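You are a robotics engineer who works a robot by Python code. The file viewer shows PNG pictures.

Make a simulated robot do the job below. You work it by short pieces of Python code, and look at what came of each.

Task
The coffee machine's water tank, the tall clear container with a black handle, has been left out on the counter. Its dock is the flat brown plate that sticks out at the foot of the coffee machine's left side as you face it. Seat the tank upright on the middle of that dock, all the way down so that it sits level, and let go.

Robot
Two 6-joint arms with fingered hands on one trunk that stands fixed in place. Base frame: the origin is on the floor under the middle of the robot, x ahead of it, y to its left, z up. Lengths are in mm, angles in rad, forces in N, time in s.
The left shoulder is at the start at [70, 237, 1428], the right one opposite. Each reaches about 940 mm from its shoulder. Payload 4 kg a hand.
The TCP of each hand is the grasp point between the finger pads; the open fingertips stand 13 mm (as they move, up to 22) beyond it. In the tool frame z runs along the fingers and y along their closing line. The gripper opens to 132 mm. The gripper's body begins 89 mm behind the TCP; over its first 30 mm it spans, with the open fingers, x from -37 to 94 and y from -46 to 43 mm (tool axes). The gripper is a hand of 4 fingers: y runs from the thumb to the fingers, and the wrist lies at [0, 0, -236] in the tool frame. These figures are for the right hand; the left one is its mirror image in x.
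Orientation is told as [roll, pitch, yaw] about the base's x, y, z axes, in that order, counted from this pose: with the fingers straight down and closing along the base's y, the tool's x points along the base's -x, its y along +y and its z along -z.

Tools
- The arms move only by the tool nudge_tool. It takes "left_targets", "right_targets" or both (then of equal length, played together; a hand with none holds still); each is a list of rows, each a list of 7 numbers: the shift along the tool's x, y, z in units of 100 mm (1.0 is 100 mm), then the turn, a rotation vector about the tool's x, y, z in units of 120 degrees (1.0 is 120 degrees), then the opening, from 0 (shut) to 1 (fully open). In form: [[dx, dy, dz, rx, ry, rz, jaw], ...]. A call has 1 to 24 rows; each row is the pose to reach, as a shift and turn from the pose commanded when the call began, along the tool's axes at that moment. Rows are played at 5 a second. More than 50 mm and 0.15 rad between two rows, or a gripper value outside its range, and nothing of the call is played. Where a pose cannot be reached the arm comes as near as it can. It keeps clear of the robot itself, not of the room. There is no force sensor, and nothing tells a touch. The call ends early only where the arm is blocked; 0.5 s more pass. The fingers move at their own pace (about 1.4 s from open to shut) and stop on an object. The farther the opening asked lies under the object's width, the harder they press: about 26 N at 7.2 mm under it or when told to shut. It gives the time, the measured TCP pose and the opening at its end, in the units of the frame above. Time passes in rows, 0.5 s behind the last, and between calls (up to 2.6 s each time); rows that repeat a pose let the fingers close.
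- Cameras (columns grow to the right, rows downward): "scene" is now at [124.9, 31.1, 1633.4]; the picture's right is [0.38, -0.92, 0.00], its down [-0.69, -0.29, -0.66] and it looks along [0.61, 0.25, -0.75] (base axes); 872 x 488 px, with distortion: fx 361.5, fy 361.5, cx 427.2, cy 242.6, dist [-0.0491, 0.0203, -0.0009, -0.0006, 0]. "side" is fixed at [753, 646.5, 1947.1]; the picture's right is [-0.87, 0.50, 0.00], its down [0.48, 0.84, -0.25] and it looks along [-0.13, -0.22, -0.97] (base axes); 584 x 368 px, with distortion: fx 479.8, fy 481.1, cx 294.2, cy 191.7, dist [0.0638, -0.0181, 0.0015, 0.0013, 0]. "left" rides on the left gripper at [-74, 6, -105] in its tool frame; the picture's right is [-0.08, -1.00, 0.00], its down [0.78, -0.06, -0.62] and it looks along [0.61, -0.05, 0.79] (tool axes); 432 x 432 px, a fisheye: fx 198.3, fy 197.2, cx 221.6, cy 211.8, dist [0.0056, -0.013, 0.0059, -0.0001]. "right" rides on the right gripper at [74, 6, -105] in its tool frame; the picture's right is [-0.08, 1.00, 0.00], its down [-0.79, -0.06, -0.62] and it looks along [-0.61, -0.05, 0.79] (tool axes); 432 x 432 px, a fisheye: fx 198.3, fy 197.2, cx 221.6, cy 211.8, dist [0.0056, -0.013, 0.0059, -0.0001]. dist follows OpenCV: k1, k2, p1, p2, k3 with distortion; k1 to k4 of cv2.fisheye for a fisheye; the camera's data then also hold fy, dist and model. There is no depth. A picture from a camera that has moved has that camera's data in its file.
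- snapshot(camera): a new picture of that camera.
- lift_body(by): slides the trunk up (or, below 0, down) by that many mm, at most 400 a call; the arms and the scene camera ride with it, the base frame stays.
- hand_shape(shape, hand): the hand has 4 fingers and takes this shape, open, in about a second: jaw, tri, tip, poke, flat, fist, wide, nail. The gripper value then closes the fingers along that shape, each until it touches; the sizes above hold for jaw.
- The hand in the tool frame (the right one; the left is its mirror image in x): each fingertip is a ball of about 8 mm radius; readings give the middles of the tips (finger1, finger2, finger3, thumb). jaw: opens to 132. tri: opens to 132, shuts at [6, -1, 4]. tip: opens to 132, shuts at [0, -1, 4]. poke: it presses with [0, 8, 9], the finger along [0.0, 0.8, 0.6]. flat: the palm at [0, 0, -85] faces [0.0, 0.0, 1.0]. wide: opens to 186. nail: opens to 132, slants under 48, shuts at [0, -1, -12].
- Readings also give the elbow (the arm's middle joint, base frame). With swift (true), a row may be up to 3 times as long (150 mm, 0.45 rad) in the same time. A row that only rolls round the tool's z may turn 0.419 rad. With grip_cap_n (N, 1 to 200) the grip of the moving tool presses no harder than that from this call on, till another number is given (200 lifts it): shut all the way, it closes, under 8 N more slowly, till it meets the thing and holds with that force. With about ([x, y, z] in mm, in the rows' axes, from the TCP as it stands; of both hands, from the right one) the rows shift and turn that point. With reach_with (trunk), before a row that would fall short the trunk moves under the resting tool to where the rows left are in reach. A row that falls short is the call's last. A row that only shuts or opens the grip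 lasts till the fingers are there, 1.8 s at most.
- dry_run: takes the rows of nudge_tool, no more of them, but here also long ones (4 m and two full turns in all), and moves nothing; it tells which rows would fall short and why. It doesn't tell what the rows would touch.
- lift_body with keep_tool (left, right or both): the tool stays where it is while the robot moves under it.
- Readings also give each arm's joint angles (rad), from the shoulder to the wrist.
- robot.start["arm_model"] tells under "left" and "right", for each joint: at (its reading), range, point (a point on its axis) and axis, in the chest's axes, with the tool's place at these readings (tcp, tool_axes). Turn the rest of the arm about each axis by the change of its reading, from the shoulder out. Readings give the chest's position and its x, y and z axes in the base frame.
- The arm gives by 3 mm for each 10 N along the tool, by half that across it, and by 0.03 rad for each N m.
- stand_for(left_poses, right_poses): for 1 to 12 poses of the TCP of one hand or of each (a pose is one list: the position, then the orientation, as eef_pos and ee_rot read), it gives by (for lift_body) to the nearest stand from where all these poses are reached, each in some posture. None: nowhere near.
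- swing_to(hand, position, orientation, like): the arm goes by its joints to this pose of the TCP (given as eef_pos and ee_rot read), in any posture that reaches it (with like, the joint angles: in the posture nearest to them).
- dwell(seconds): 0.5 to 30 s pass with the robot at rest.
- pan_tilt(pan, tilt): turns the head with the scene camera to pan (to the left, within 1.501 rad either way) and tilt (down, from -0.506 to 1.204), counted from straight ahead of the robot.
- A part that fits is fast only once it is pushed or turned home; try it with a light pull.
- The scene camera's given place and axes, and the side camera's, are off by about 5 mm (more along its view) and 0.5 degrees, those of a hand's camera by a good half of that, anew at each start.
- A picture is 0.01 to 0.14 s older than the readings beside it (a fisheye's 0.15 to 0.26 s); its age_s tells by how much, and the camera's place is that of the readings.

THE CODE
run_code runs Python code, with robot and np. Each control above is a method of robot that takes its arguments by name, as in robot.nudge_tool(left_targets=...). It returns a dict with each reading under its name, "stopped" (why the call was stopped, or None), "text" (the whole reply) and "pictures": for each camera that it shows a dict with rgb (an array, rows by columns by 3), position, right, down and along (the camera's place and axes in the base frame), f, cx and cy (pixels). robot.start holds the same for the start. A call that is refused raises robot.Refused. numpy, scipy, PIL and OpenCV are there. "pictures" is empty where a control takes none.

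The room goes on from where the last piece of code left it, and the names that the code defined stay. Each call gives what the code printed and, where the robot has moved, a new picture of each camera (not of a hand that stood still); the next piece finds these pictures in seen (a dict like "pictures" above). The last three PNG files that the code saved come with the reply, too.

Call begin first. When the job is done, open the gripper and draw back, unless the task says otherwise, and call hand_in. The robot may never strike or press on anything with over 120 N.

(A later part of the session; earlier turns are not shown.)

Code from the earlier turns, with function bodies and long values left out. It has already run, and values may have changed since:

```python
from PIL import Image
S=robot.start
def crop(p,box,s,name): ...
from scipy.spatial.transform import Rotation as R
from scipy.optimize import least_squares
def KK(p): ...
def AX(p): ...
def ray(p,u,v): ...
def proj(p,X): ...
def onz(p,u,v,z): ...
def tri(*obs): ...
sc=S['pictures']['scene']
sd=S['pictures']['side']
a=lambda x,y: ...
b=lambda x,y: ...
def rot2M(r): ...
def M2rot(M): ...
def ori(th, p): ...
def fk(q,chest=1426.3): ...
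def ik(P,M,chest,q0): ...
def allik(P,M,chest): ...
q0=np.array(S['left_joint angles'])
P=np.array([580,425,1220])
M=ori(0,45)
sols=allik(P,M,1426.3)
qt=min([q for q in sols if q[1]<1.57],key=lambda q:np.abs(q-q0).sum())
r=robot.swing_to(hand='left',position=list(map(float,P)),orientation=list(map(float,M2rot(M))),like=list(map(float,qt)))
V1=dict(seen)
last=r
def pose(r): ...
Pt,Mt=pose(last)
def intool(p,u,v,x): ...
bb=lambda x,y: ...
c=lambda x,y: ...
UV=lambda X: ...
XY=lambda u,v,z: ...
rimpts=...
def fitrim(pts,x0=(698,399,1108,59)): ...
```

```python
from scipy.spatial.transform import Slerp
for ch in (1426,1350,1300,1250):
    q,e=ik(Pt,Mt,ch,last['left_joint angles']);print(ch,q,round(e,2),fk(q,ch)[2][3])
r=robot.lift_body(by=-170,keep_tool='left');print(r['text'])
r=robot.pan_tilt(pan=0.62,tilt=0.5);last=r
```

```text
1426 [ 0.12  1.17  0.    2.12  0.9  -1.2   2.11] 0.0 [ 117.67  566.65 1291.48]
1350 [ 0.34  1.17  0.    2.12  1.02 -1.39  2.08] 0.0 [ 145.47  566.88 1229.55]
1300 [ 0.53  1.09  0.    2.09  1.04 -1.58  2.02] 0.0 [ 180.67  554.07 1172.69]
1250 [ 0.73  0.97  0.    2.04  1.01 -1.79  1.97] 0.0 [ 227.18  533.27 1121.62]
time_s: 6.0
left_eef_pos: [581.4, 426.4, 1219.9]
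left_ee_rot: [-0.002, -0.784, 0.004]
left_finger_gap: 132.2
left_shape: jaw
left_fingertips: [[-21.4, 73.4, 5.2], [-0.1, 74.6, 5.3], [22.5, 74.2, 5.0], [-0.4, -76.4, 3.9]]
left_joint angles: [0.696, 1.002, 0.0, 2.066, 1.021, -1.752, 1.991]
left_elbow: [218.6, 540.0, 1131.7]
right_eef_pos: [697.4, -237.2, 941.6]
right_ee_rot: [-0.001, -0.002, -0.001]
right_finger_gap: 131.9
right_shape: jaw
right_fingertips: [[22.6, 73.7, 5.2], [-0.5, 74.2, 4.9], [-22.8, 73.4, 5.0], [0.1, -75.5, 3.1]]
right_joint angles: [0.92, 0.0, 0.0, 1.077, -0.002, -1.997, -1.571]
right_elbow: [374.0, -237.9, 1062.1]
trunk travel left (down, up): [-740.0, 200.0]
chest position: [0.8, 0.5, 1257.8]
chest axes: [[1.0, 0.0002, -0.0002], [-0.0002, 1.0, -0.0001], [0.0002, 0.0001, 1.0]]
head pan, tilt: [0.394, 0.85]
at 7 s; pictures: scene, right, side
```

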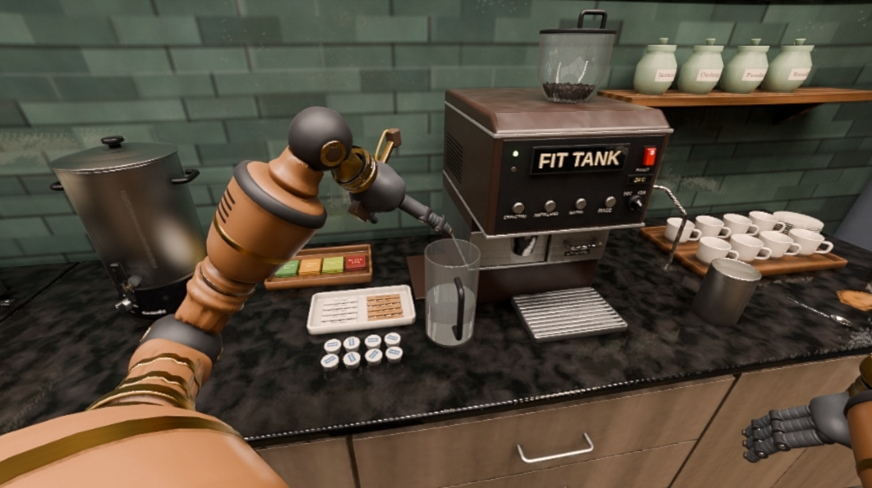

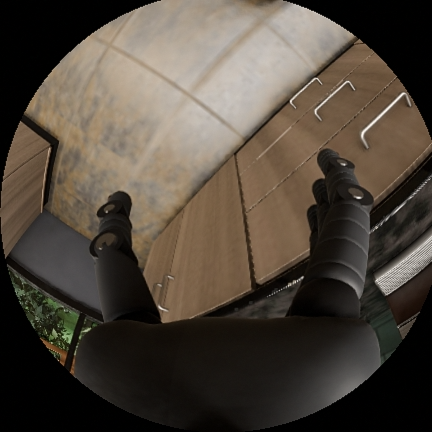

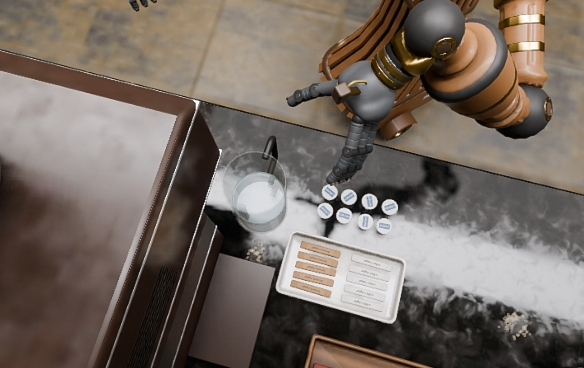

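```python
V2=dict(seen)
def row(P0,M0,P,M,jaw):
    return [*(M0.T@(np.array(P,float)-P0)/100),*(R.from_matrix(M0.T@M).as_rotvec()/np.radians(120)),jaw]
def rows(P0,M0,wps,step=15,astep=0.05):
    out=[];Pa,Ma=P0,M0
    for P,M,jaw in wps:
        P=np.array(P,float);rv=R.from_matrix(Ma.T@M).as_rotvec()
        n=int(max(1,np.ceil(np.linalg.norm(P-Pa)/step),np.ceil(np.linalg.norm(rv)/astep)))
        for i in range(1,n+1):
            out.append([float(x) for x in row(P0,M0,Pa+(P-Pa)*i/n,Ma@R.from_rotvec(rv*i/n).as_matrix(),jaw)])
        Pa,Ma=P,M
    return out
P0,M0=pose(last)
for th,p in [(0,30),(0,35),(-5,30),(-5,35),(-10,30),(0,40),(-10,40)]:
    d=robot.dry_run(left_targets=rows(P0,M0,[([696,403,1120],ori(5,p),1),([856,566,1120],ori(th,p),1),([856,566,1095],ori(th,p),1)],45,.14))
    print(th,p,d['text'][:400])
crop(V2['scene'],(390,210,510,360),7,'a.png')
```

```text
0 30 every row is in reach
left fingertips at the last pose, as now bent (base frame): [[871.0, 638.0, 1113.0], [859.0, 638.0, 1093.0], [848.0, 638.0, 1074.0], [858.0, 488.0, 1094.0]]
0 35 every row is in reach
left fingertips at the last pose, as now bent (base frame): [[872.0, 638.0, 1112.0], [859.0, 638.0, 1093.0], [846.0, 638.0, 1074.0], [858.0, 488.0, 1094.0]]
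-5 30 every row is in reach
left fingertips at the last pose, as now bent (base frame): [[877.0, 636.0, 1113.0], [866.0, 637.0, 1093.0], [854.0, 638.0, 1074.0], [851.0, 488.0, 1094.0]]
-5 35 every row is in reach
left fingertips at the last pose, as now bent (base frame): [[878.0, 636.0, 1112.0], [865.0, 637.0, 1093.0], [852.0, 639.0, 1074.0], [851.0, 488.0, 1094.0]]
-10 30 every row is in reach
left fingertips at the last pose, as now bent (base frame): [[883.0, 634.0, 1113.0], [872.0, 636.0, 1093.0], [861.0, 638.0, 1074.0], [845.0, 489.0, 1094.0]]
0 40 every row is in reach
left fingertips at the last pose, as now bent (base frame): [[873.0, 638.0, 1110.0], [859.0, 638.0, 1093.0], [844.0, 638.0, 1075.0], [858.0, 488.0, 1093.0]]
-10 40 left hand would fall short: row 11 (row 11: the arm is stretched; short by 9.0 mm and 0.0 rad; another posture of the arm reaches the last pose; with reach_with the robot looks for a place from which the rows are in reach)
left fingertips at the last pose, as now bent (base frame): [[886.0, 634.0, 1110.0], [871.0, 636.0, 1093.0], [857.0, 639.0, 1075.0], [844.0, 489.0, 1093.0]]
at 7 s; pictures: scene, side, a.png
```

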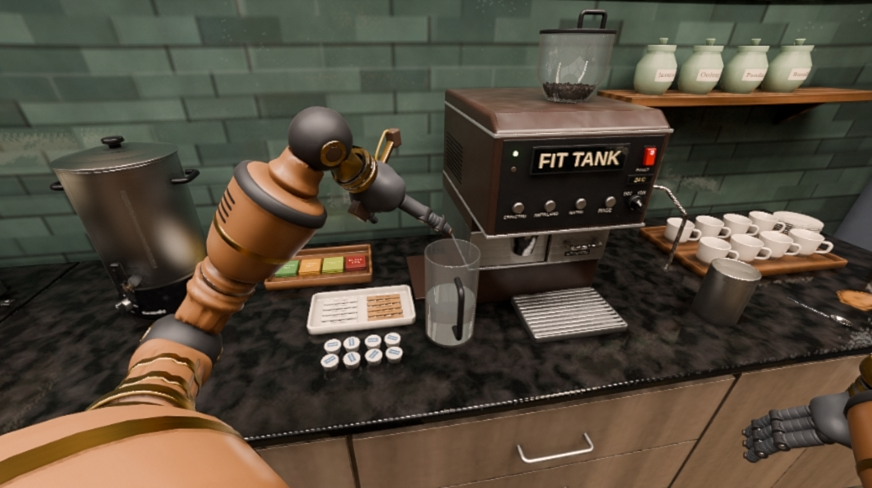

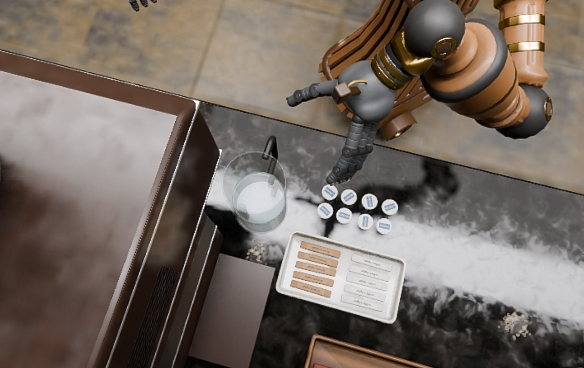

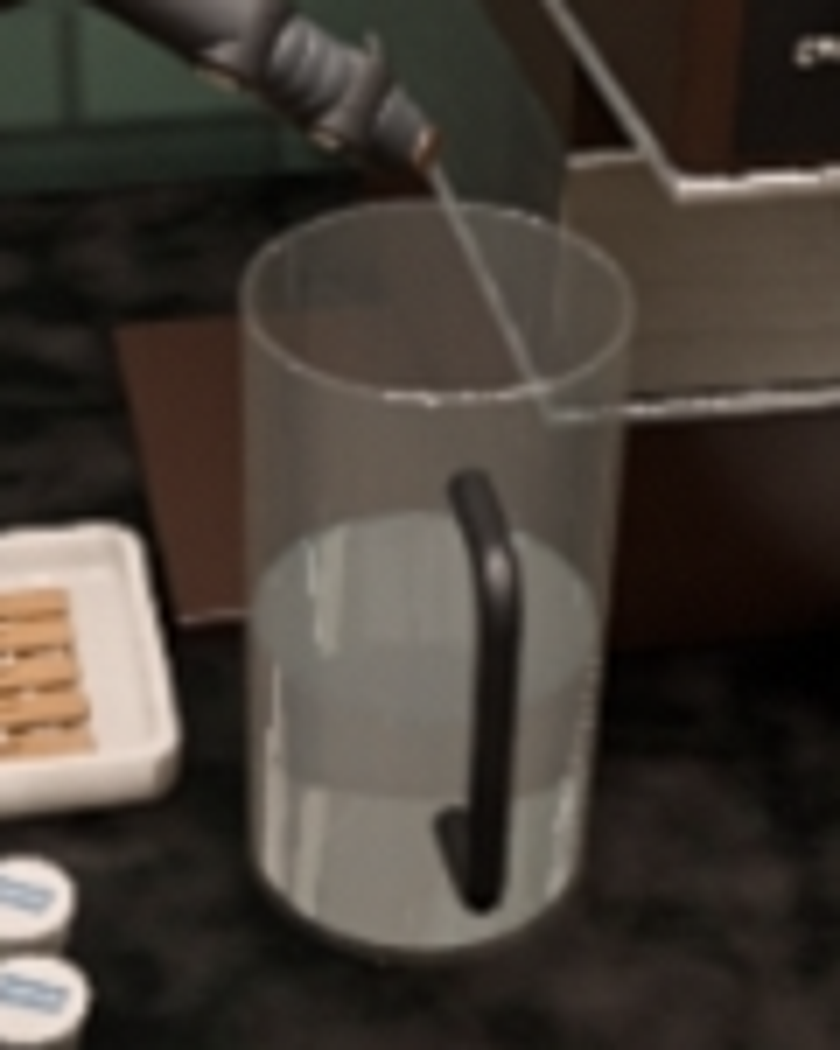

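```python
def go(wps,step=15,astep=0.05,hold=0,**kw):
    global last
    P0,M0=pose(last);rw=rows(P0,M0,wps,step,astep);rw+= [rw[-1]]*hold
    assert len(rw)<=24,len(rw)
    last=robot.nudge_tool(left_targets=rw,**kw)
    P,M=pose(last);z=M[:,2]
    print('stopped',last['stopped'],'P',P,'uv',UV(P),'az/pitch/roll',np.degrees([np.arctan2(z[1],z[0]),-np.arcsin(z[2]),np.arcsin(M[2,1])]),'gap',last['left_finger_gap'],'q',last['left_joint angles'],'elbow',last['left_elbow'],'chest',last['chest position'])
    return last
Mg=ori(5,35);Pg=np.array([696,403,1082.])
go([(Pg-110*Mg[:,2],Mg,1)],10,0.03,hold=2)
```

```text
stopped None P [ 604.1  395.1 1144.7] uv [ 706.54 -147.79 1144.7 ] az/pitch/roll [ 4.86 35.   -0.03] gap 132.2 q [0.396, 0.911, 0.0, 2.213, 0.679, -1.487, 2.122] elbow [186.4, 519.3, 1066.5] chest [0.9, 0.6, 1257.8]
at 10 s; pictures: scene, left, side
```

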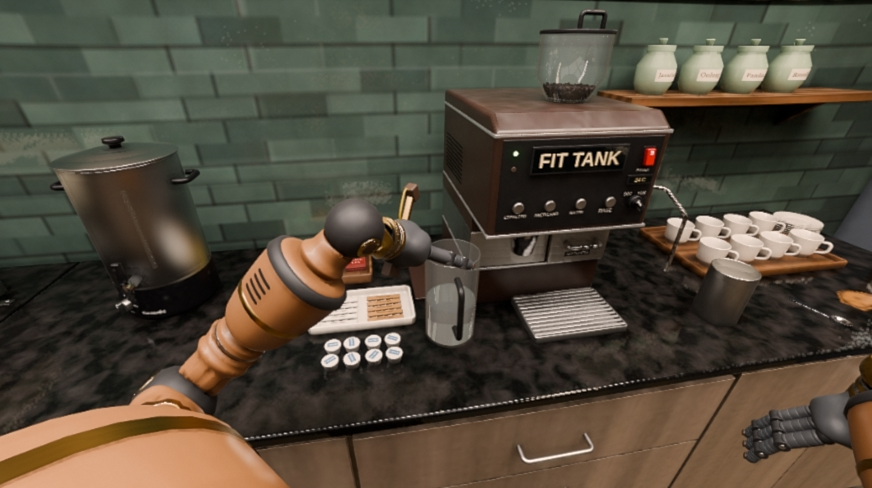

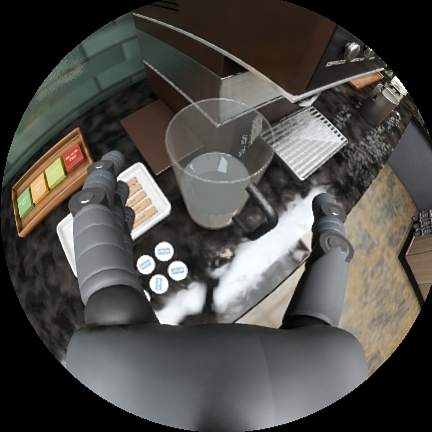

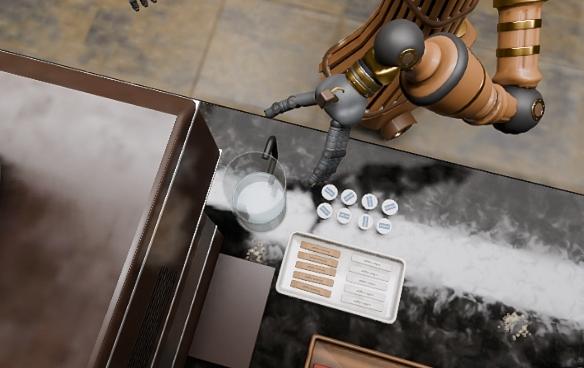

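```python
V3=dict(seen);L3=last
crop(V3['left'],(110,60,310,250),6,'a.png')
```

```text
at 10 s; pictures: a.png
```

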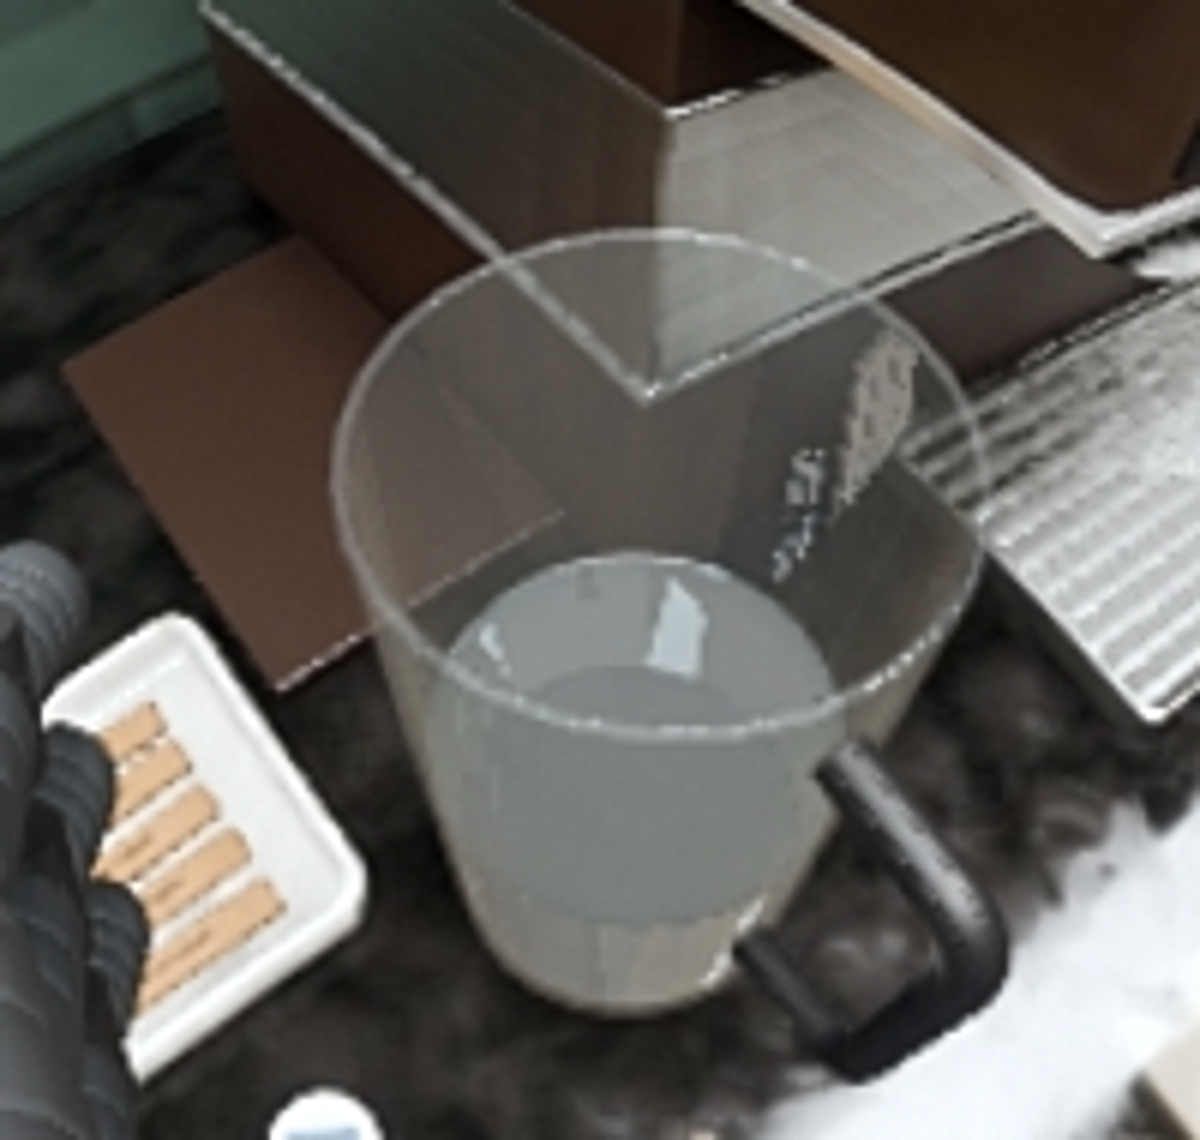

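```python
d_=lambda x,y:(V3['left'],110+(x+.5)/6-.5,60+(y+.5)/6-.5)
e_=lambda x,y:(V2['scene'],390+(x+.5)/7-.5,210+(y+.5)/7-.5)
for p_ in (sc,V2['scene']): p_['cam']=0
for p_ in (sd,V1['side']): p_['cam']=1
for p_ in (V1['left'],V3['left']): p_['cam']=2
PTS=dict(FL=[a(365,608),b(575,791),c(377,702),d_(279,690),e_(180,622)],BL=[a(270,352),c(117,418),d_(62,368),e_(113,327)],FR=[b(302,716),c(608,522),d_(565,512)],BR=[b(143,1228),c(325,270),d_(300,235)],
 head=[a(697,287),b(303,200),c(1098,400),d_(1103,253),e_(680,195)],band=[a(628,424),b(282,580),c(695,447),d_(647,402),e_(550,418)],bandtop=[a(614,228),c(722,241),d_(670,115),e_(567,160)],bandback=[a(437,65),c(210,68),d_(203,8)],
 sug=[a(273,595),b(652,880),c(260,722),d_(153,702),e_(67,590)],sug2=[a(318,732),b(707,655),c(410,890),d_(288,908),e_(95,748)],
 hT=[a(572,525),b(525,238),d_(835,760),e_(467,483)],hL=[a(595,757),b(553,368),d_(745,945),e_(450,822)],drip=[a(1015,738),c(1130,678),d_(1155,720)])
RIM=sum(rimpts.values(),[])+[d_(*p) for p in [(337,480),(420,312),(640,232),(800,262),(930,370),(988,520),(900,668),(700,737),(560,722),(400,620)]]+[e_(*p) for p in [(243,300),(300,228),(440,203),(570,232),(632,310),(560,380),(430,398),(300,368)]]
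def adj(p,cp):
    q=dict(p);A=AX(p);k=p['cam'];t=cp[k][:3];w=cp[k][3:]
    q['position']=p['position']+A.T@t;A2=R.from_rotvec(w).as_matrix().T@A
    q['right'],q['down'],q['along']=A2;return q
SIG=np.array([[4,4,6,.007,.007,.007],[4,4,6,.007,.007,.007],[2,2,3,.004,.004,.004]])
names=list(PTS)
def res(x):
    cp=x[:18].reshape(3,6)*SIG;rim=x[18:22];X=x[22:].reshape(-1,3);out=list(x[:18]);cache={}
    def g(p):
        if id(p) not in cache: cache[id(p)]=adj(p,cp)
        return cache[id(p)]
    for n,Xi in zip(names,X):
        for p,u,v in PTS[n]: out+=list((proj(g(p),Xi)[0]-[u,v])/0.5)
    for p,u,v in RIM:
        Y=onz(g(p),u,v,rim[2]);dist=np.linalg.norm(Y-p['position'])
        out.append((np.hypot(*(Y-rim[:3])[:2])-rim[3])/(0.5*dist/p['f']))
    return np.array(out)
x0=np.r_[np.zeros(18),696,403,1110,57.5,np.concatenate([tri(*PTS[n])[0] for n in names])]
s=least_squares(res,x0,loss='soft_l1',x_scale='jac');CP=s.x[:18].reshape(3,6)*SIG
print(s.x[:18].reshape(3,6),'rms',s.fun.std());print('rim',s.x[18:22],UV(s.x[18:21]))
PX=dict(zip(names,s.x[22:].reshape(-1,3)))
for n in names: print(n,PX[n],UV(PX[n]))
```

```text
[[-0.08  1.    0.89 -2.52 -1.14  0.85]
 [ 0.04  1.45  0.8  -0.08  0.23 -0.64]
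 [ 1.35  0.46  3.65 -3.4  -2.18 -0.37]] rms 1.3947336535895656
rim [ 696.68  402.83 1089.8    58.41] [ 777.48 -207.78 1089.8 ]
FL [736.58 538.47 876.64] [ 901.6  -140.09  876.64]
BL [888.75 692.38 878.09] [1118.03 -138.85  878.09]
FR [825.84 449.04 879.11] [ 901.48 -266.44  879.11]
BR [980.67 604.6  875.82] [1120.96 -265.92  875.82]
head [ 722.92  336.13 1132.88] [ 748.87 -273.5  1132.88]
band [799.93 416.63 981.67] [ 860.24 -271.03  981.67]
bandtop [ 801.77  416.09 1086.96] [ 861.16 -272.71 1086.96]
bandback [1046.06  657.9   972.69] [1204.89 -274.47  972.69]
sug [726.75 587.75 876.17] [929.5  -98.3  876.17]
sug2 [656.02 515.44 879.76] [828.35 -99.4  879.76]
hT [ 653.61  364.07 1060.28] [ 719.61 -204.73 1060.28]
hL [652.75 366.42 927.08] [ 720.67 -202.47  927.08]
drip [776.2  214.44 878.9 ] [ 700.49 -397.22  878.9 ]
at 10 s; pictures: none, as the robot has not moved
```

```python
nm={id(sc):'sc0',id(sd):'side',id(V1['left']):'L1',id(V3['left']):'L3',id(V2['scene']):'sc2'}
for n in names:
    print(n,[(nm[id(p)],np.round(proj(adj(p,CP),PX[n])[0]-[u,v],1).tolist()) for p,u,v in PTS[n]])
print(s.fun[-len(RIM):],s.status,s.nfev,s.cost)
for V in (V1['left'],V3['left'],V2['scene'],V3['scene']): print({k:v for k,v in V.items() if k in('position','right','down','along','age_s')})
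for n in names:
    X,e=tri(*PTS[n]);print(n,UV(X),e)
P3,M3=pose(L3);print(M3.T@(V3['left']['position']-P3),AX(V3['left'])@M3)
print(Mt.T@(V1['left']['position']-Pt),AX(V1['left'])@Mt)
```

```text
FL [('sc0', [0.3, -0.0]), ('side', [0.3, 0.1]), ('L1', [-0.3, 0.2]), ('L3', [0.8, -0.1]), ('sc2', [-0.0, -0.2])]
BL [('sc0', [-0.7, 0.0]), ('L1', [-0.2, 0.3]), ('L3', [1.1, -0.3]), ('sc2', [0.1, 0.0])]
FR [('side', [-0.2, -0.2]), ('L1', [-0.6, 0.2]), ('L3', [0.1, -0.1])]
BR [('side', [-0.0, -0.0]), ('L1', [-0.7, 0.3]), ('L3', [0.6, -0.2])]
head [('sc0', [0.7, -0.0]), ('side', [0.7, 0.2]), ('L1', [-2.1, 0.6]), ('L3', [0.4, -1.1]), ('sc2', [0.2, 0.2])]
band [('sc0', [0.2, -0.0]), ('side', [0.4, 0.0]), ('L1', [-0.6, 0.1]), ('L3', [0.6, -0.4]), ('sc2', [-0.0, 0.2])]
bandtop [('sc0', [-0.2, -0.0]), ('L1', [-0.8, 0.1]), ('L3', [0.5, 0.1]), ('sc2', [0.2, -0.2])]
bandback [('sc0', [-0.2, 0.3]), ('L1', [-0.5, 0.0]), ('L3', [1.1, -0.3])]
sug [('sc0', [-0.3, 0.1]), ('side', [-0.1, 0.0]), ('L1', [0.0, 0.3]), ('L3', [0.6, -0.3]), ('sc2', [-0.3, -0.1])]
sug2 [('sc0', [0.5, -0.4]), ('side', [0.4, -0.1]), ('L1', [-0.4, 0.2]), ('L3', [0.1, -0.5]), ('sc2', [-0.0, 0.5])]
hT [('sc0', [-0.5, 0.6]), ('side', [0.3, 0.4]), ('L3', [0.5, -0.2]), ('sc2', [0.0, -0.1])]
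hL [('sc0', [-0.1, 0.1]), ('side', [-1.0, -5.4]), ('L3', [-0.3, -0.3]), ('sc2', [-0.6, 0.2])]
drip [('sc0', [0.4, -0.7]), ('L1', [-0.4, 0.1]), ('L3', [0.0, 0.4])]
[ 1.57  2.24  1.61 -0.28  1.68  0.7   0.11 -0.34 -0.12  1.27 -0.5   0.29  0.26 -1.22 -1.52  1.96  0.39  0.69  0.81  1.35 -1.52  1.46  0.49  0.2
 -0.23 -1.5  -5.76 -0.69 -0.6  -0.55 -0.21 -1.7   0.57  0.15 -0.58  0.3   1.09  0.34 -0.71  0.36] 2 15 69.89766666460986
{'position': array([ 558.2,  430.3, 1347.4]), 'right': array([ 0.05, -1.  ,  0.06]), 'down': array([-0.99, -0.06, -0.11]), 'along': array([ 0.12, -0.05, -0.99]), 'age_s': 0.214}
{'position': array([ 559.2,  396.5, 1267.9]), 'right': array([ 0.13, -0.99,  0.06]), 'down': array([-0.95, -0.14, -0.29]), 'along': array([ 0.3 , -0.02, -0.96]), 'age_s': 0.211}
{'position': array([ 127.3,   54.7, 1495. ]), 'right': array([ 0.58, -0.82, -0.  ]), 'down': array([-0.39, -0.28, -0.88]), 'along': array([ 0.72,  0.51, -0.48]), 'age_s': 0.048}
{'position': array([ 127.1,   54.8, 1495. ]), 'right': array([ 0.58, -0.82,  0.  ]), 'down': array([-0.39, -0.28, -0.88]), 'along': array([ 0.72,  0.51, -0.48]), 'age_s': 0.016}
FL [ 898.34 -145.39  903.45] [5.4, 2.2, 1.4, 5.8, 3.8]
BL [1093.23 -143.99  920.06] [7.1, 3.3, 7.7, 2.6]
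FR [ 898.67 -266.41  903.61] [0.2, 2.4, 2.3]
BR [1114.22 -266.75  900.38] [0.6, 2.8, 3.3]
head [ 749.35 -275.87 1150.17] [5.0, 2.5, 1.2, 7.1, 4.1]
band [ 858.63 -273.46 1004.6 ] [6.5, 1.9, 2.5, 7.4, 5.0]
bandtop [ 867.64 -279.32 1100.93] [5.5, 3.8, 5.9, 3.9]
bandback [1228.56 -285.34  979.81] [8.6, 5.4, 6.3]
sug [ 925.4  -104.83  903.22] [6.4, 3.5, 1.9, 5.8, 3.8]
sug2 [ 826.71 -105.47  905.42] [4.2, 2.5, 1.5, 4.9, 3.4]
hT [ 719.48 -208.05 1080.05] [6.9, 2.1, 7.7, 3.0]
hL [ 725.88 -207.03  943.71] [7.3, 9.1, 6.3, 5.7]
drip [ 703.92 -402.46  896.73] [5.4, 1.2, 4.2]
[ -75.34    5.14 -107.21] [[-0.08 -1.    0.  ]
 [ 0.78 -0.06 -0.62]
 [ 0.61 -0.05  0.79]]
[ -72.98    3.88 -107.68] [[-0.08 -1.   -0.  ]
 [ 0.78 -0.06 -0.62]
 [ 0.61 -0.05  0.79]]
at 10 s; pictures: none, as the robot has not moved
```

```python
PTS['hL']=[a(595,757),d_(745,945),e_(450,822)]
views=[sc,V2['scene'],sd,V1['left'],V3['left']]
def adj2(p,e):
    q=dict(p);A=AX(p);q['position']=p['position']+A.T@e[:3];q['right'],q['down'],q['along']=R.from_rotvec(e[3:]).as_matrix().T@A;return q
SV=np.array([1,1,1,.004,.004,.004])
def run(PTS,RIM,views):
    names=list(PTS);nv=len(views);n0=18+6*nv
    def cams(x):
        cp=x[:18].reshape(3,6)*SIG;ev=x[18:n0].reshape(nv,6)*SV
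        return {id(p):adj2(p,cp[p['cam']]+ev[i]*(p['cam']!=1)) for i,p in enumerate(views)}
    def res(x):
        g=cams(x);rim=x[n0:n0+4];X=x[n0+4:].reshape(-1,3);out=list(x[:n0])
        for n,Xi in zip(names,X):
            for p,u,v in PTS[n]: out+=list((proj(g[id(p)],Xi)[0]-[u,v])/0.5)
        for p,u,v in RIM:
            Y=onz(g[id(p)],u,v,rim[2]);dist=np.linalg.norm(Y-p['position'])
            out.append((np.hypot(*(Y-rim[:3])[:2])-rim[3])/(0.7*dist/p['f']))
        return np.array(out)
    x0=np.r_[np.zeros(n0),696,403,1110,57.5,np.concatenate([tri(*PTS[n])[0] for n in names])]
    s=least_squares(res,x0,loss='soft_l1',x_scale='jac')
    C=np.linalg.inv(s.jac.T@s.jac);sg=np.sqrt(np.diag(C))
    print(s.x[:n0].reshape(-1,6),'rms',s.fun.std());print('rim',s.x[n0:n0+4],UV(s.x[n0:n0+3]),'sd',sg[n0:n0+4])
    PX=dict(zip(names,s.x[n0+4:].reshape(-1,3)))
    for n in names: print(n,PX[n],UV(PX[n]))
    return s,PX,cams(s.x)
s,PX,G=run(PTS,RIM,views)
for k,v in dict(L1=V1['left'],L3=V3['left'],sd=sd,sc=sc,sc2=V2['scene']).items():
    for z in (1090,1100,1110):
        pts=[o for o in RIM if o[0] is v]
        t=least_squares(lambda x:[np.hypot(*(onz(*o,z)[:2]-x[:2]))-x[2] for o in pts],[698,399,59]);print(k,z,t.x)
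```

```text
[[-0.24  0.32  0.38 -1.   -0.67 -0.3 ]
 [-0.07  0.44 -0.13 -0.39 -0.03  0.43]
 [ 0.33 -0.21  0.2  -0.55  0.08  0.  ]
 [ 0.09  0.17  0.1  -0.22 -0.1  -0.34]
 [-0.15 -0.09 -0.04 -0.19 -0.22  0.16]
 [ 0.    0.    0.    0.    0.    0.  ]
 [-0.53  0.77  0.59 -0.61 -0.44 -0.27]
 [ 0.8  -1.01 -0.5   0.03  0.55  0.27]] rms 0.5642789210666528
rim [ 698.48  402.95 1101.41   58.75] [ 778.83 -208.97 1101.41] sd [2.66 2.4  3.61 0.54]
FL [739.74 536.97 889.99] [ 902.78 -143.39  889.99]
BL [889.54 688.91 894.37] [1116.14 -141.87  894.37]
FR [827.89 447.42 894.75] [ 901.78 -269.04  894.75]
BR [982.   601.19 892.45] [1119.49 -269.28  892.45]
head [ 723.86  335.97 1145.37] [ 749.41 -274.28 1145.37]
band [801.34 415.86 996.04] [ 860.7  -272.58  996.04]
bandtop [ 802.92  416.03 1100.22] [ 861.93 -273.58 1100.22]
bandback [1037.08  651.28  994.69] [1193.86 -272.81  994.69]
sug [730.18 586.03 888.98] [ 930.7  -101.93  888.98]
sug2 [659.67 514.2  891.36] [ 830.06 -102.87  891.36]
hT [ 655.32  363.75 1071.78] [ 720.59 -206.18 1071.78]
hL [655.18 364.36 941.24] [ 720.93 -205.64  941.24]
drip [778.38 214.07 895.27] [ 701.77 -399.03  895.27]
L1 1090 [707.66 401.32  62.14]
L1 1100 [701.85 402.45  59.73]
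L1 1110 [696.05 403.57  57.31]
L3 1090 [706.53 405.76  62.46]
L3 1100 [698.25 405.24  58.95]
L3 1110 [689.97 404.72  55.44]
sd 1090 [694.43 396.06  58.93]
sd 1100 [695.12 398.98  58.24]
sd 1110 [695.8  401.91  57.55]
sc 1090 [726.24 412.73  62.03]
sc 1100 [715.18 405.71  60.89]
sc 1110 [704.11 398.69  59.75]
sc2 1090 [730.85 415.62  62.35]
sc2 1100 [715.95 406.71  60.81]
sc2 1110 [701.05 397.79  59.27]
at 10 s; pictures: none, as the robot has not moved
```

```python
Pg=np.array([698.5,403.5,1069.])
go([(Pg-50*Mg[:,2],Mg,1)],6,0.03,hold=3)
V4=dict(seen) if False else None
pl=robot.snapshot(camera='left')['pictures']['left'];L4=last
crop(pl,(60,60,380,300),4,'a.png')
```

```text
stopped None P [ 659.4  398.2 1097.3] uv [ 747.84 -184.7  1097.3 ] az/pitch/roll [ 4.86 35.   -0.03] gap 132.2 q [0.421, 0.67, 0.0, 2.032, 0.504, -1.431, 1.913] elbow [215.3, 460.7, 1014.6] chest [0.9, 0.6, 1257.8]
at 13 s; pictures: scene, left, side, a.png
```

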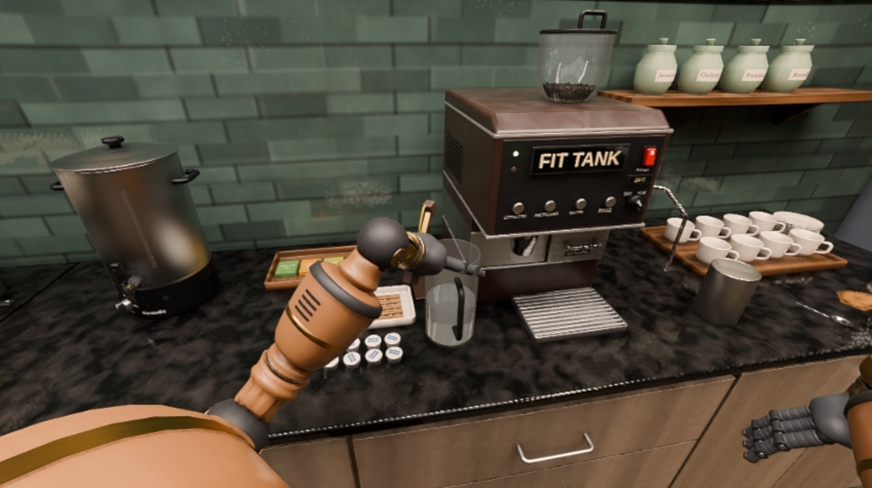

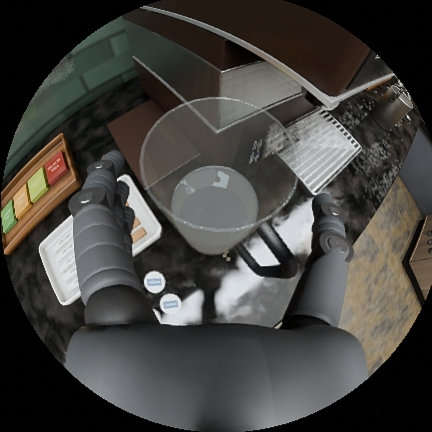

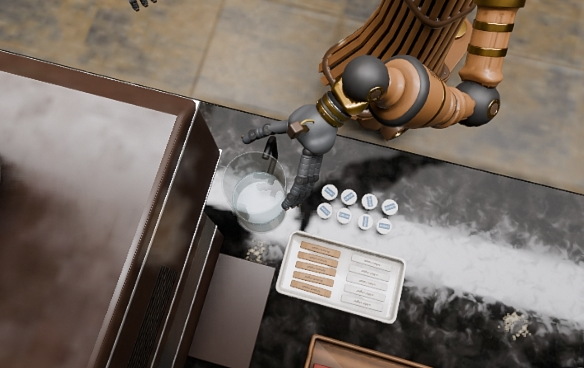

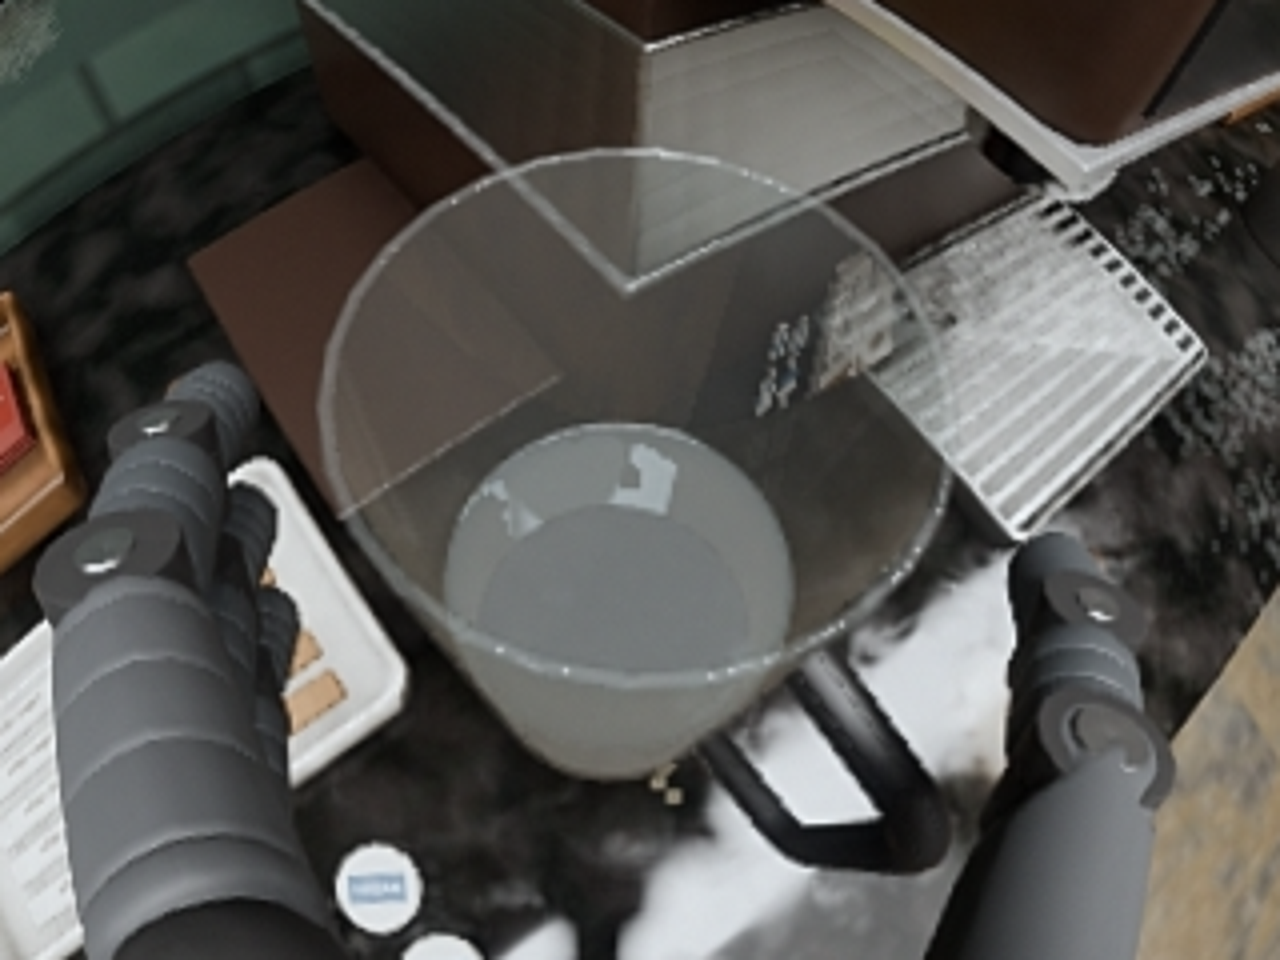

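```python
pl['cam']=2;P4cam=pl
f_=lambda x,y:(P4cam,60+(x+.5)/4-.5,60+(y+.5)/4-.5)
for n,xy in dict(FL=(340,519),BL=(187,263),FR=(560,377),BR=(363,157),head=(1085,200),band=(627,295),bandtop=(645,48),drip=(1017,538),sug2=(347,695)).items(): PTS[n].append(f_(*xy))
r4=[f_(*p) for p in [(323,410),(365,290),(455,200),(640,151),(775,185),(900,280),(952,420),(900,572),(775,657),(640,680),(525,660),(400,585)]]
RIM+=r4;views.append(P4cam)
s,PX,G=run(PTS,RIM,views)
P4,M4=pose(L4)
for z in (1095,1100,1105):
    t=least_squares(lambda x:[np.hypot(*(onz(*o,z)[:2]-x[:2]))-x[2] for o in r4],[698,399,59]);print(z,t.x,M4.T@(np.r_[t.x[:2],z]-P4))
from PIL import ImageDraw
def overlay(p,box,sc_,curves,name,g=None):
    im=Image.fromarray(p['rgb']).crop(box);im=im.resize((im.width*sc_,im.height*sc_),Image.BICUBIC);dr=ImageDraw.Draw(im)
    for X,col in curves:
        uv=(proj(g or p,X)+.5-np.array(box[:2]))*sc_
        for u,v in uv: dr.ellipse([u-1.3,v-1.3,u+1.3,v+1.3],fill=col)
    im.save(name)
def ball(C,p,r=8):
    d=C-p['position'];d=d/np.linalg.norm(d);e1=np.cross(d,[0.3,.2,1]);e1/=np.linalg.norm(e1);e2=np.cross(d,e1)
    return np.array([C+r*(np.cos(t)*e1+np.sin(t)*e2) for t in np.linspace(0,6.28,20)])
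def circ(C,r,n=60): return np.array([np.array(C)+[r*np.cos(t),r*np.sin(t),0] for t in np.linspace(0,6.28,n)])
tips=[P4+M4@np.array(t) for t in L4['left_fingertips']]
overlay(pl,(60,60,380,300),4,[(ball(t,pl),'red') for t in tips],'a.png')
overlay(seen['side'],(200,90,360,250),6,[(ball(t,sd),'red') for t in tips],'b.png',G[id(sd)])
overlay(seen['scene'],(400,210,520,360),7,[(ball(t,V2['scene']),'red') for t in tips],'c.png',G[id(V2['scene'])])
```

```text
[[-0.07  0.65  0.23 -1.03 -0.82 -0.21]
 [-0.19  0.32 -0.21 -0.62  0.09  0.24]
 [ 0.13 -0.3   0.28 -0.78  0.24  0.05]
 [ 0.14  0.2   0.08 -0.24 -0.08 -0.39]
 [-0.16 -0.06 -0.05 -0.18 -0.3   0.25]
 [-0.   -0.   -0.   -0.   -0.    0.  ]
 [-0.79  0.79  0.73 -0.78 -0.72 -0.46]
 [ 0.79 -0.63  0.14 -0.09  0.11  0.21]
 [ 0.06 -0.24 -0.82  0.09  1.    0.28]] rms 0.7682464224243086
rim [ 699.43  403.68 1098.88   59.05] [ 780.02 -209.12 1098.88] sd [2.45 2.16 3.41 0.52]
FL [739.9  538.34 887.49] [ 903.86 -142.52  887.49]
BL [890.93 691.3  890.79] [1118.81 -141.16  890.79]
FR [828.29 448.51 891.45] [ 902.84 -268.55  891.45]
BR [982.51 602.95 890.58] [1121.1  -268.39  890.58]
head [ 723.31  335.83 1143.55] [ 748.93 -273.99 1143.55]
band [801.79 416.6  993.43] [ 861.54 -272.37  993.43]
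bandtop [ 803.96  417.01 1098.34] [ 863.36 -273.61 1098.34]
bandback [1039.11  653.4   991.78] [1196.79 -272.74  991.78]
sug [730.24 587.44 886.44] [ 931.74 -100.98  886.44]
sug2 [659.47 515.27 888.68] [ 830.67 -101.96  888.68]
hT [ 655.51  364.14 1069.62] [ 721.   -206.03 1069.62]
hL [655.12 364.88 938.71] [ 721.25 -205.23  938.71]
drip [778.96 214.02 893.01] [ 702.14 -399.47  893.01]
1095 [701.63 404.89  60.87] [-22.57   3.08  36.25]
1100 [698.13 404.74  58.41] [-24.66   3.22  30.52]
1105 [694.63 404.59  55.95] [-26.75   3.36  24.78]
at 13 s; pictures: a.png, b.png, c.png
```

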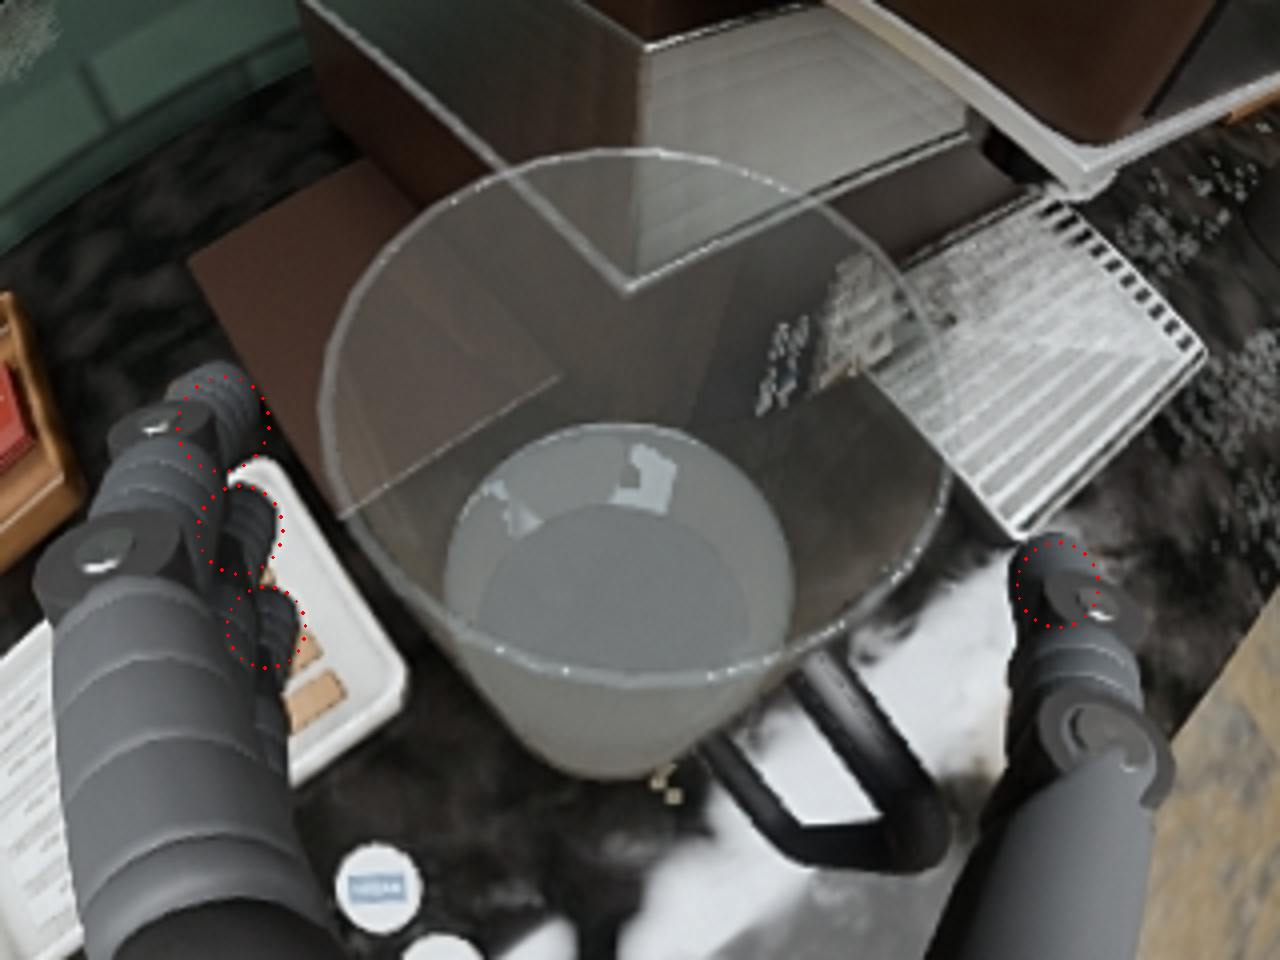

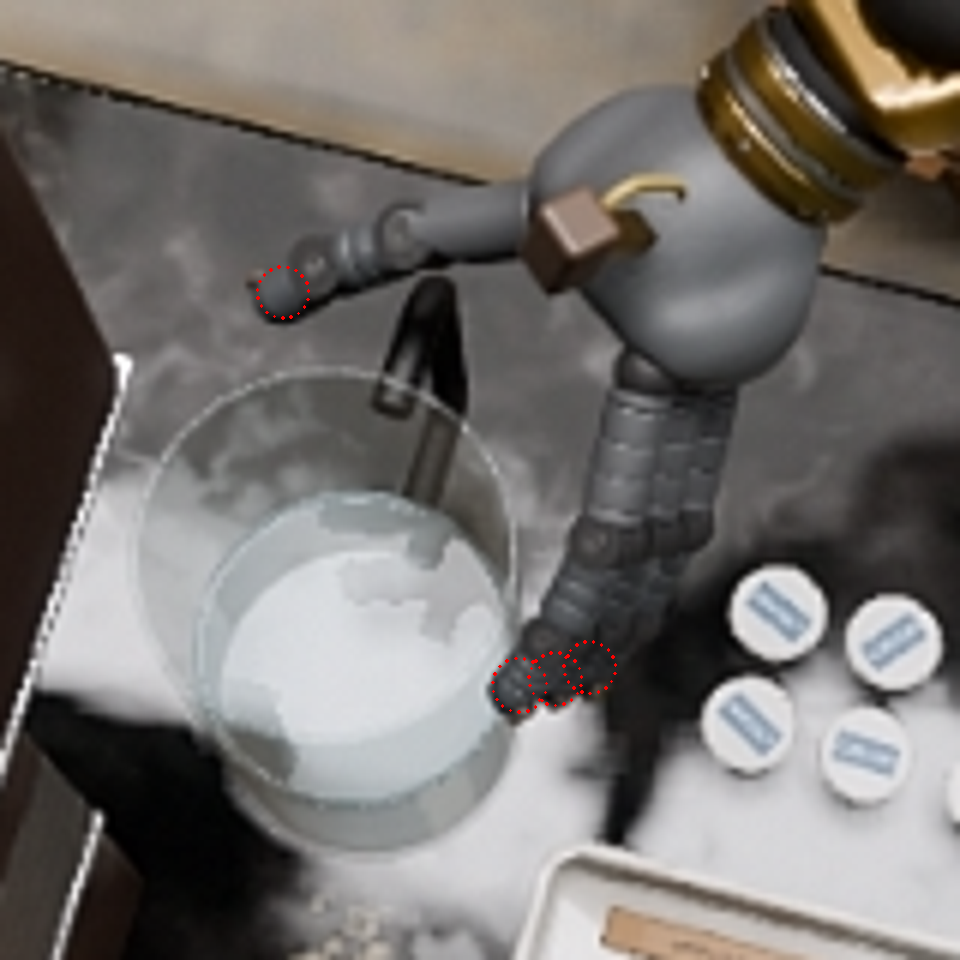

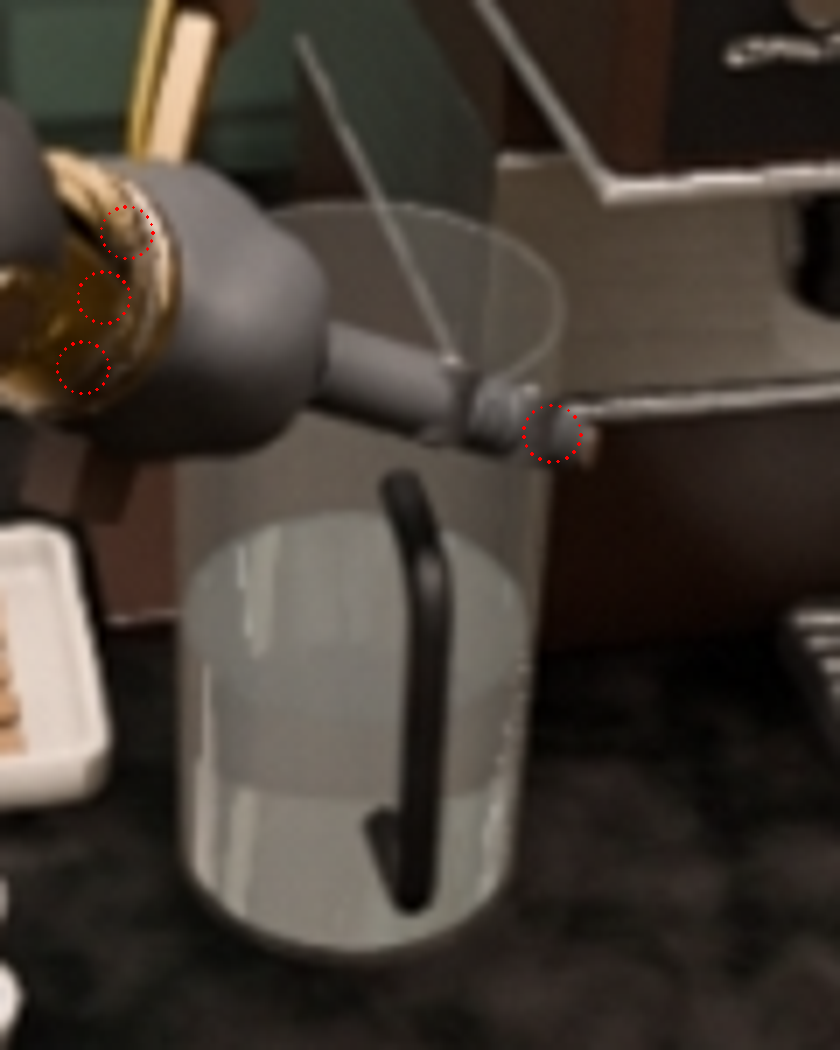

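```python
# small brown block under the hand: where is it in the tool frame?
def toolray(p,u,v,P,M):
    o,d=ray(p,u,v);return M.T@(o-P),M.T@d
Ps,Ms=pose(S)
rs=[toolray(G[id(sc)],150+232/3,520/3,Ps,Ms),toolray(G[id(V2['scene'])],400+75/7,210+480/7,P4,M4),toolray(G[id(V2['scene'])],361,211,Pt,Mt)]
A=sum(np.eye(3)-np.outer(d,d) for o,d in rs);B=sum((np.eye(3)-np.outer(d,d))@o for o,d in rs);X=np.linalg.solve(A,B);print('block',X,[np.linalg.norm(np.cross(X-o,d)) for o,d in rs])
Pg=np.array([700,405.5,1067.])
go([(Pg-44*Mg[:,2],Mg,1),(Pg,Mg,1)],4,0.03,hold=3)
pl=robot.snapshot(camera='left')['pictures']['left'];L5=last
crop(pl,(60,60,380,330),4,'a.png')
crop(robot.snapshot(camera='side')['pictures']['side'],(200,90,360,250),6,'b.png')
crop(robot.snapshot(camera='scene')['pictures']['scene'],(390,210,510,360),7,'c.png')
```

```text
block [  44.71   -2.06 -118.4 ] [np.float64(0.4733335844676729), np.float64(1.9042197071881857), np.float64(2.3319940662286918)]
stopped None P [ 698.6  404.2 1068.9] uv [ 779.8  -208.17 1068.9 ] az/pitch/roll [ 5.16 35.   -0.13] gap 132.2 q [0.461, 0.557, 0.0, 1.878, 0.426, -1.353, 1.806] elbow [232.2, 424.1, 998.1] chest [0.5, -0.0, 1257.8]
at 16 s; pictures: scene, left, side, a.png, b.png, c.png
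```

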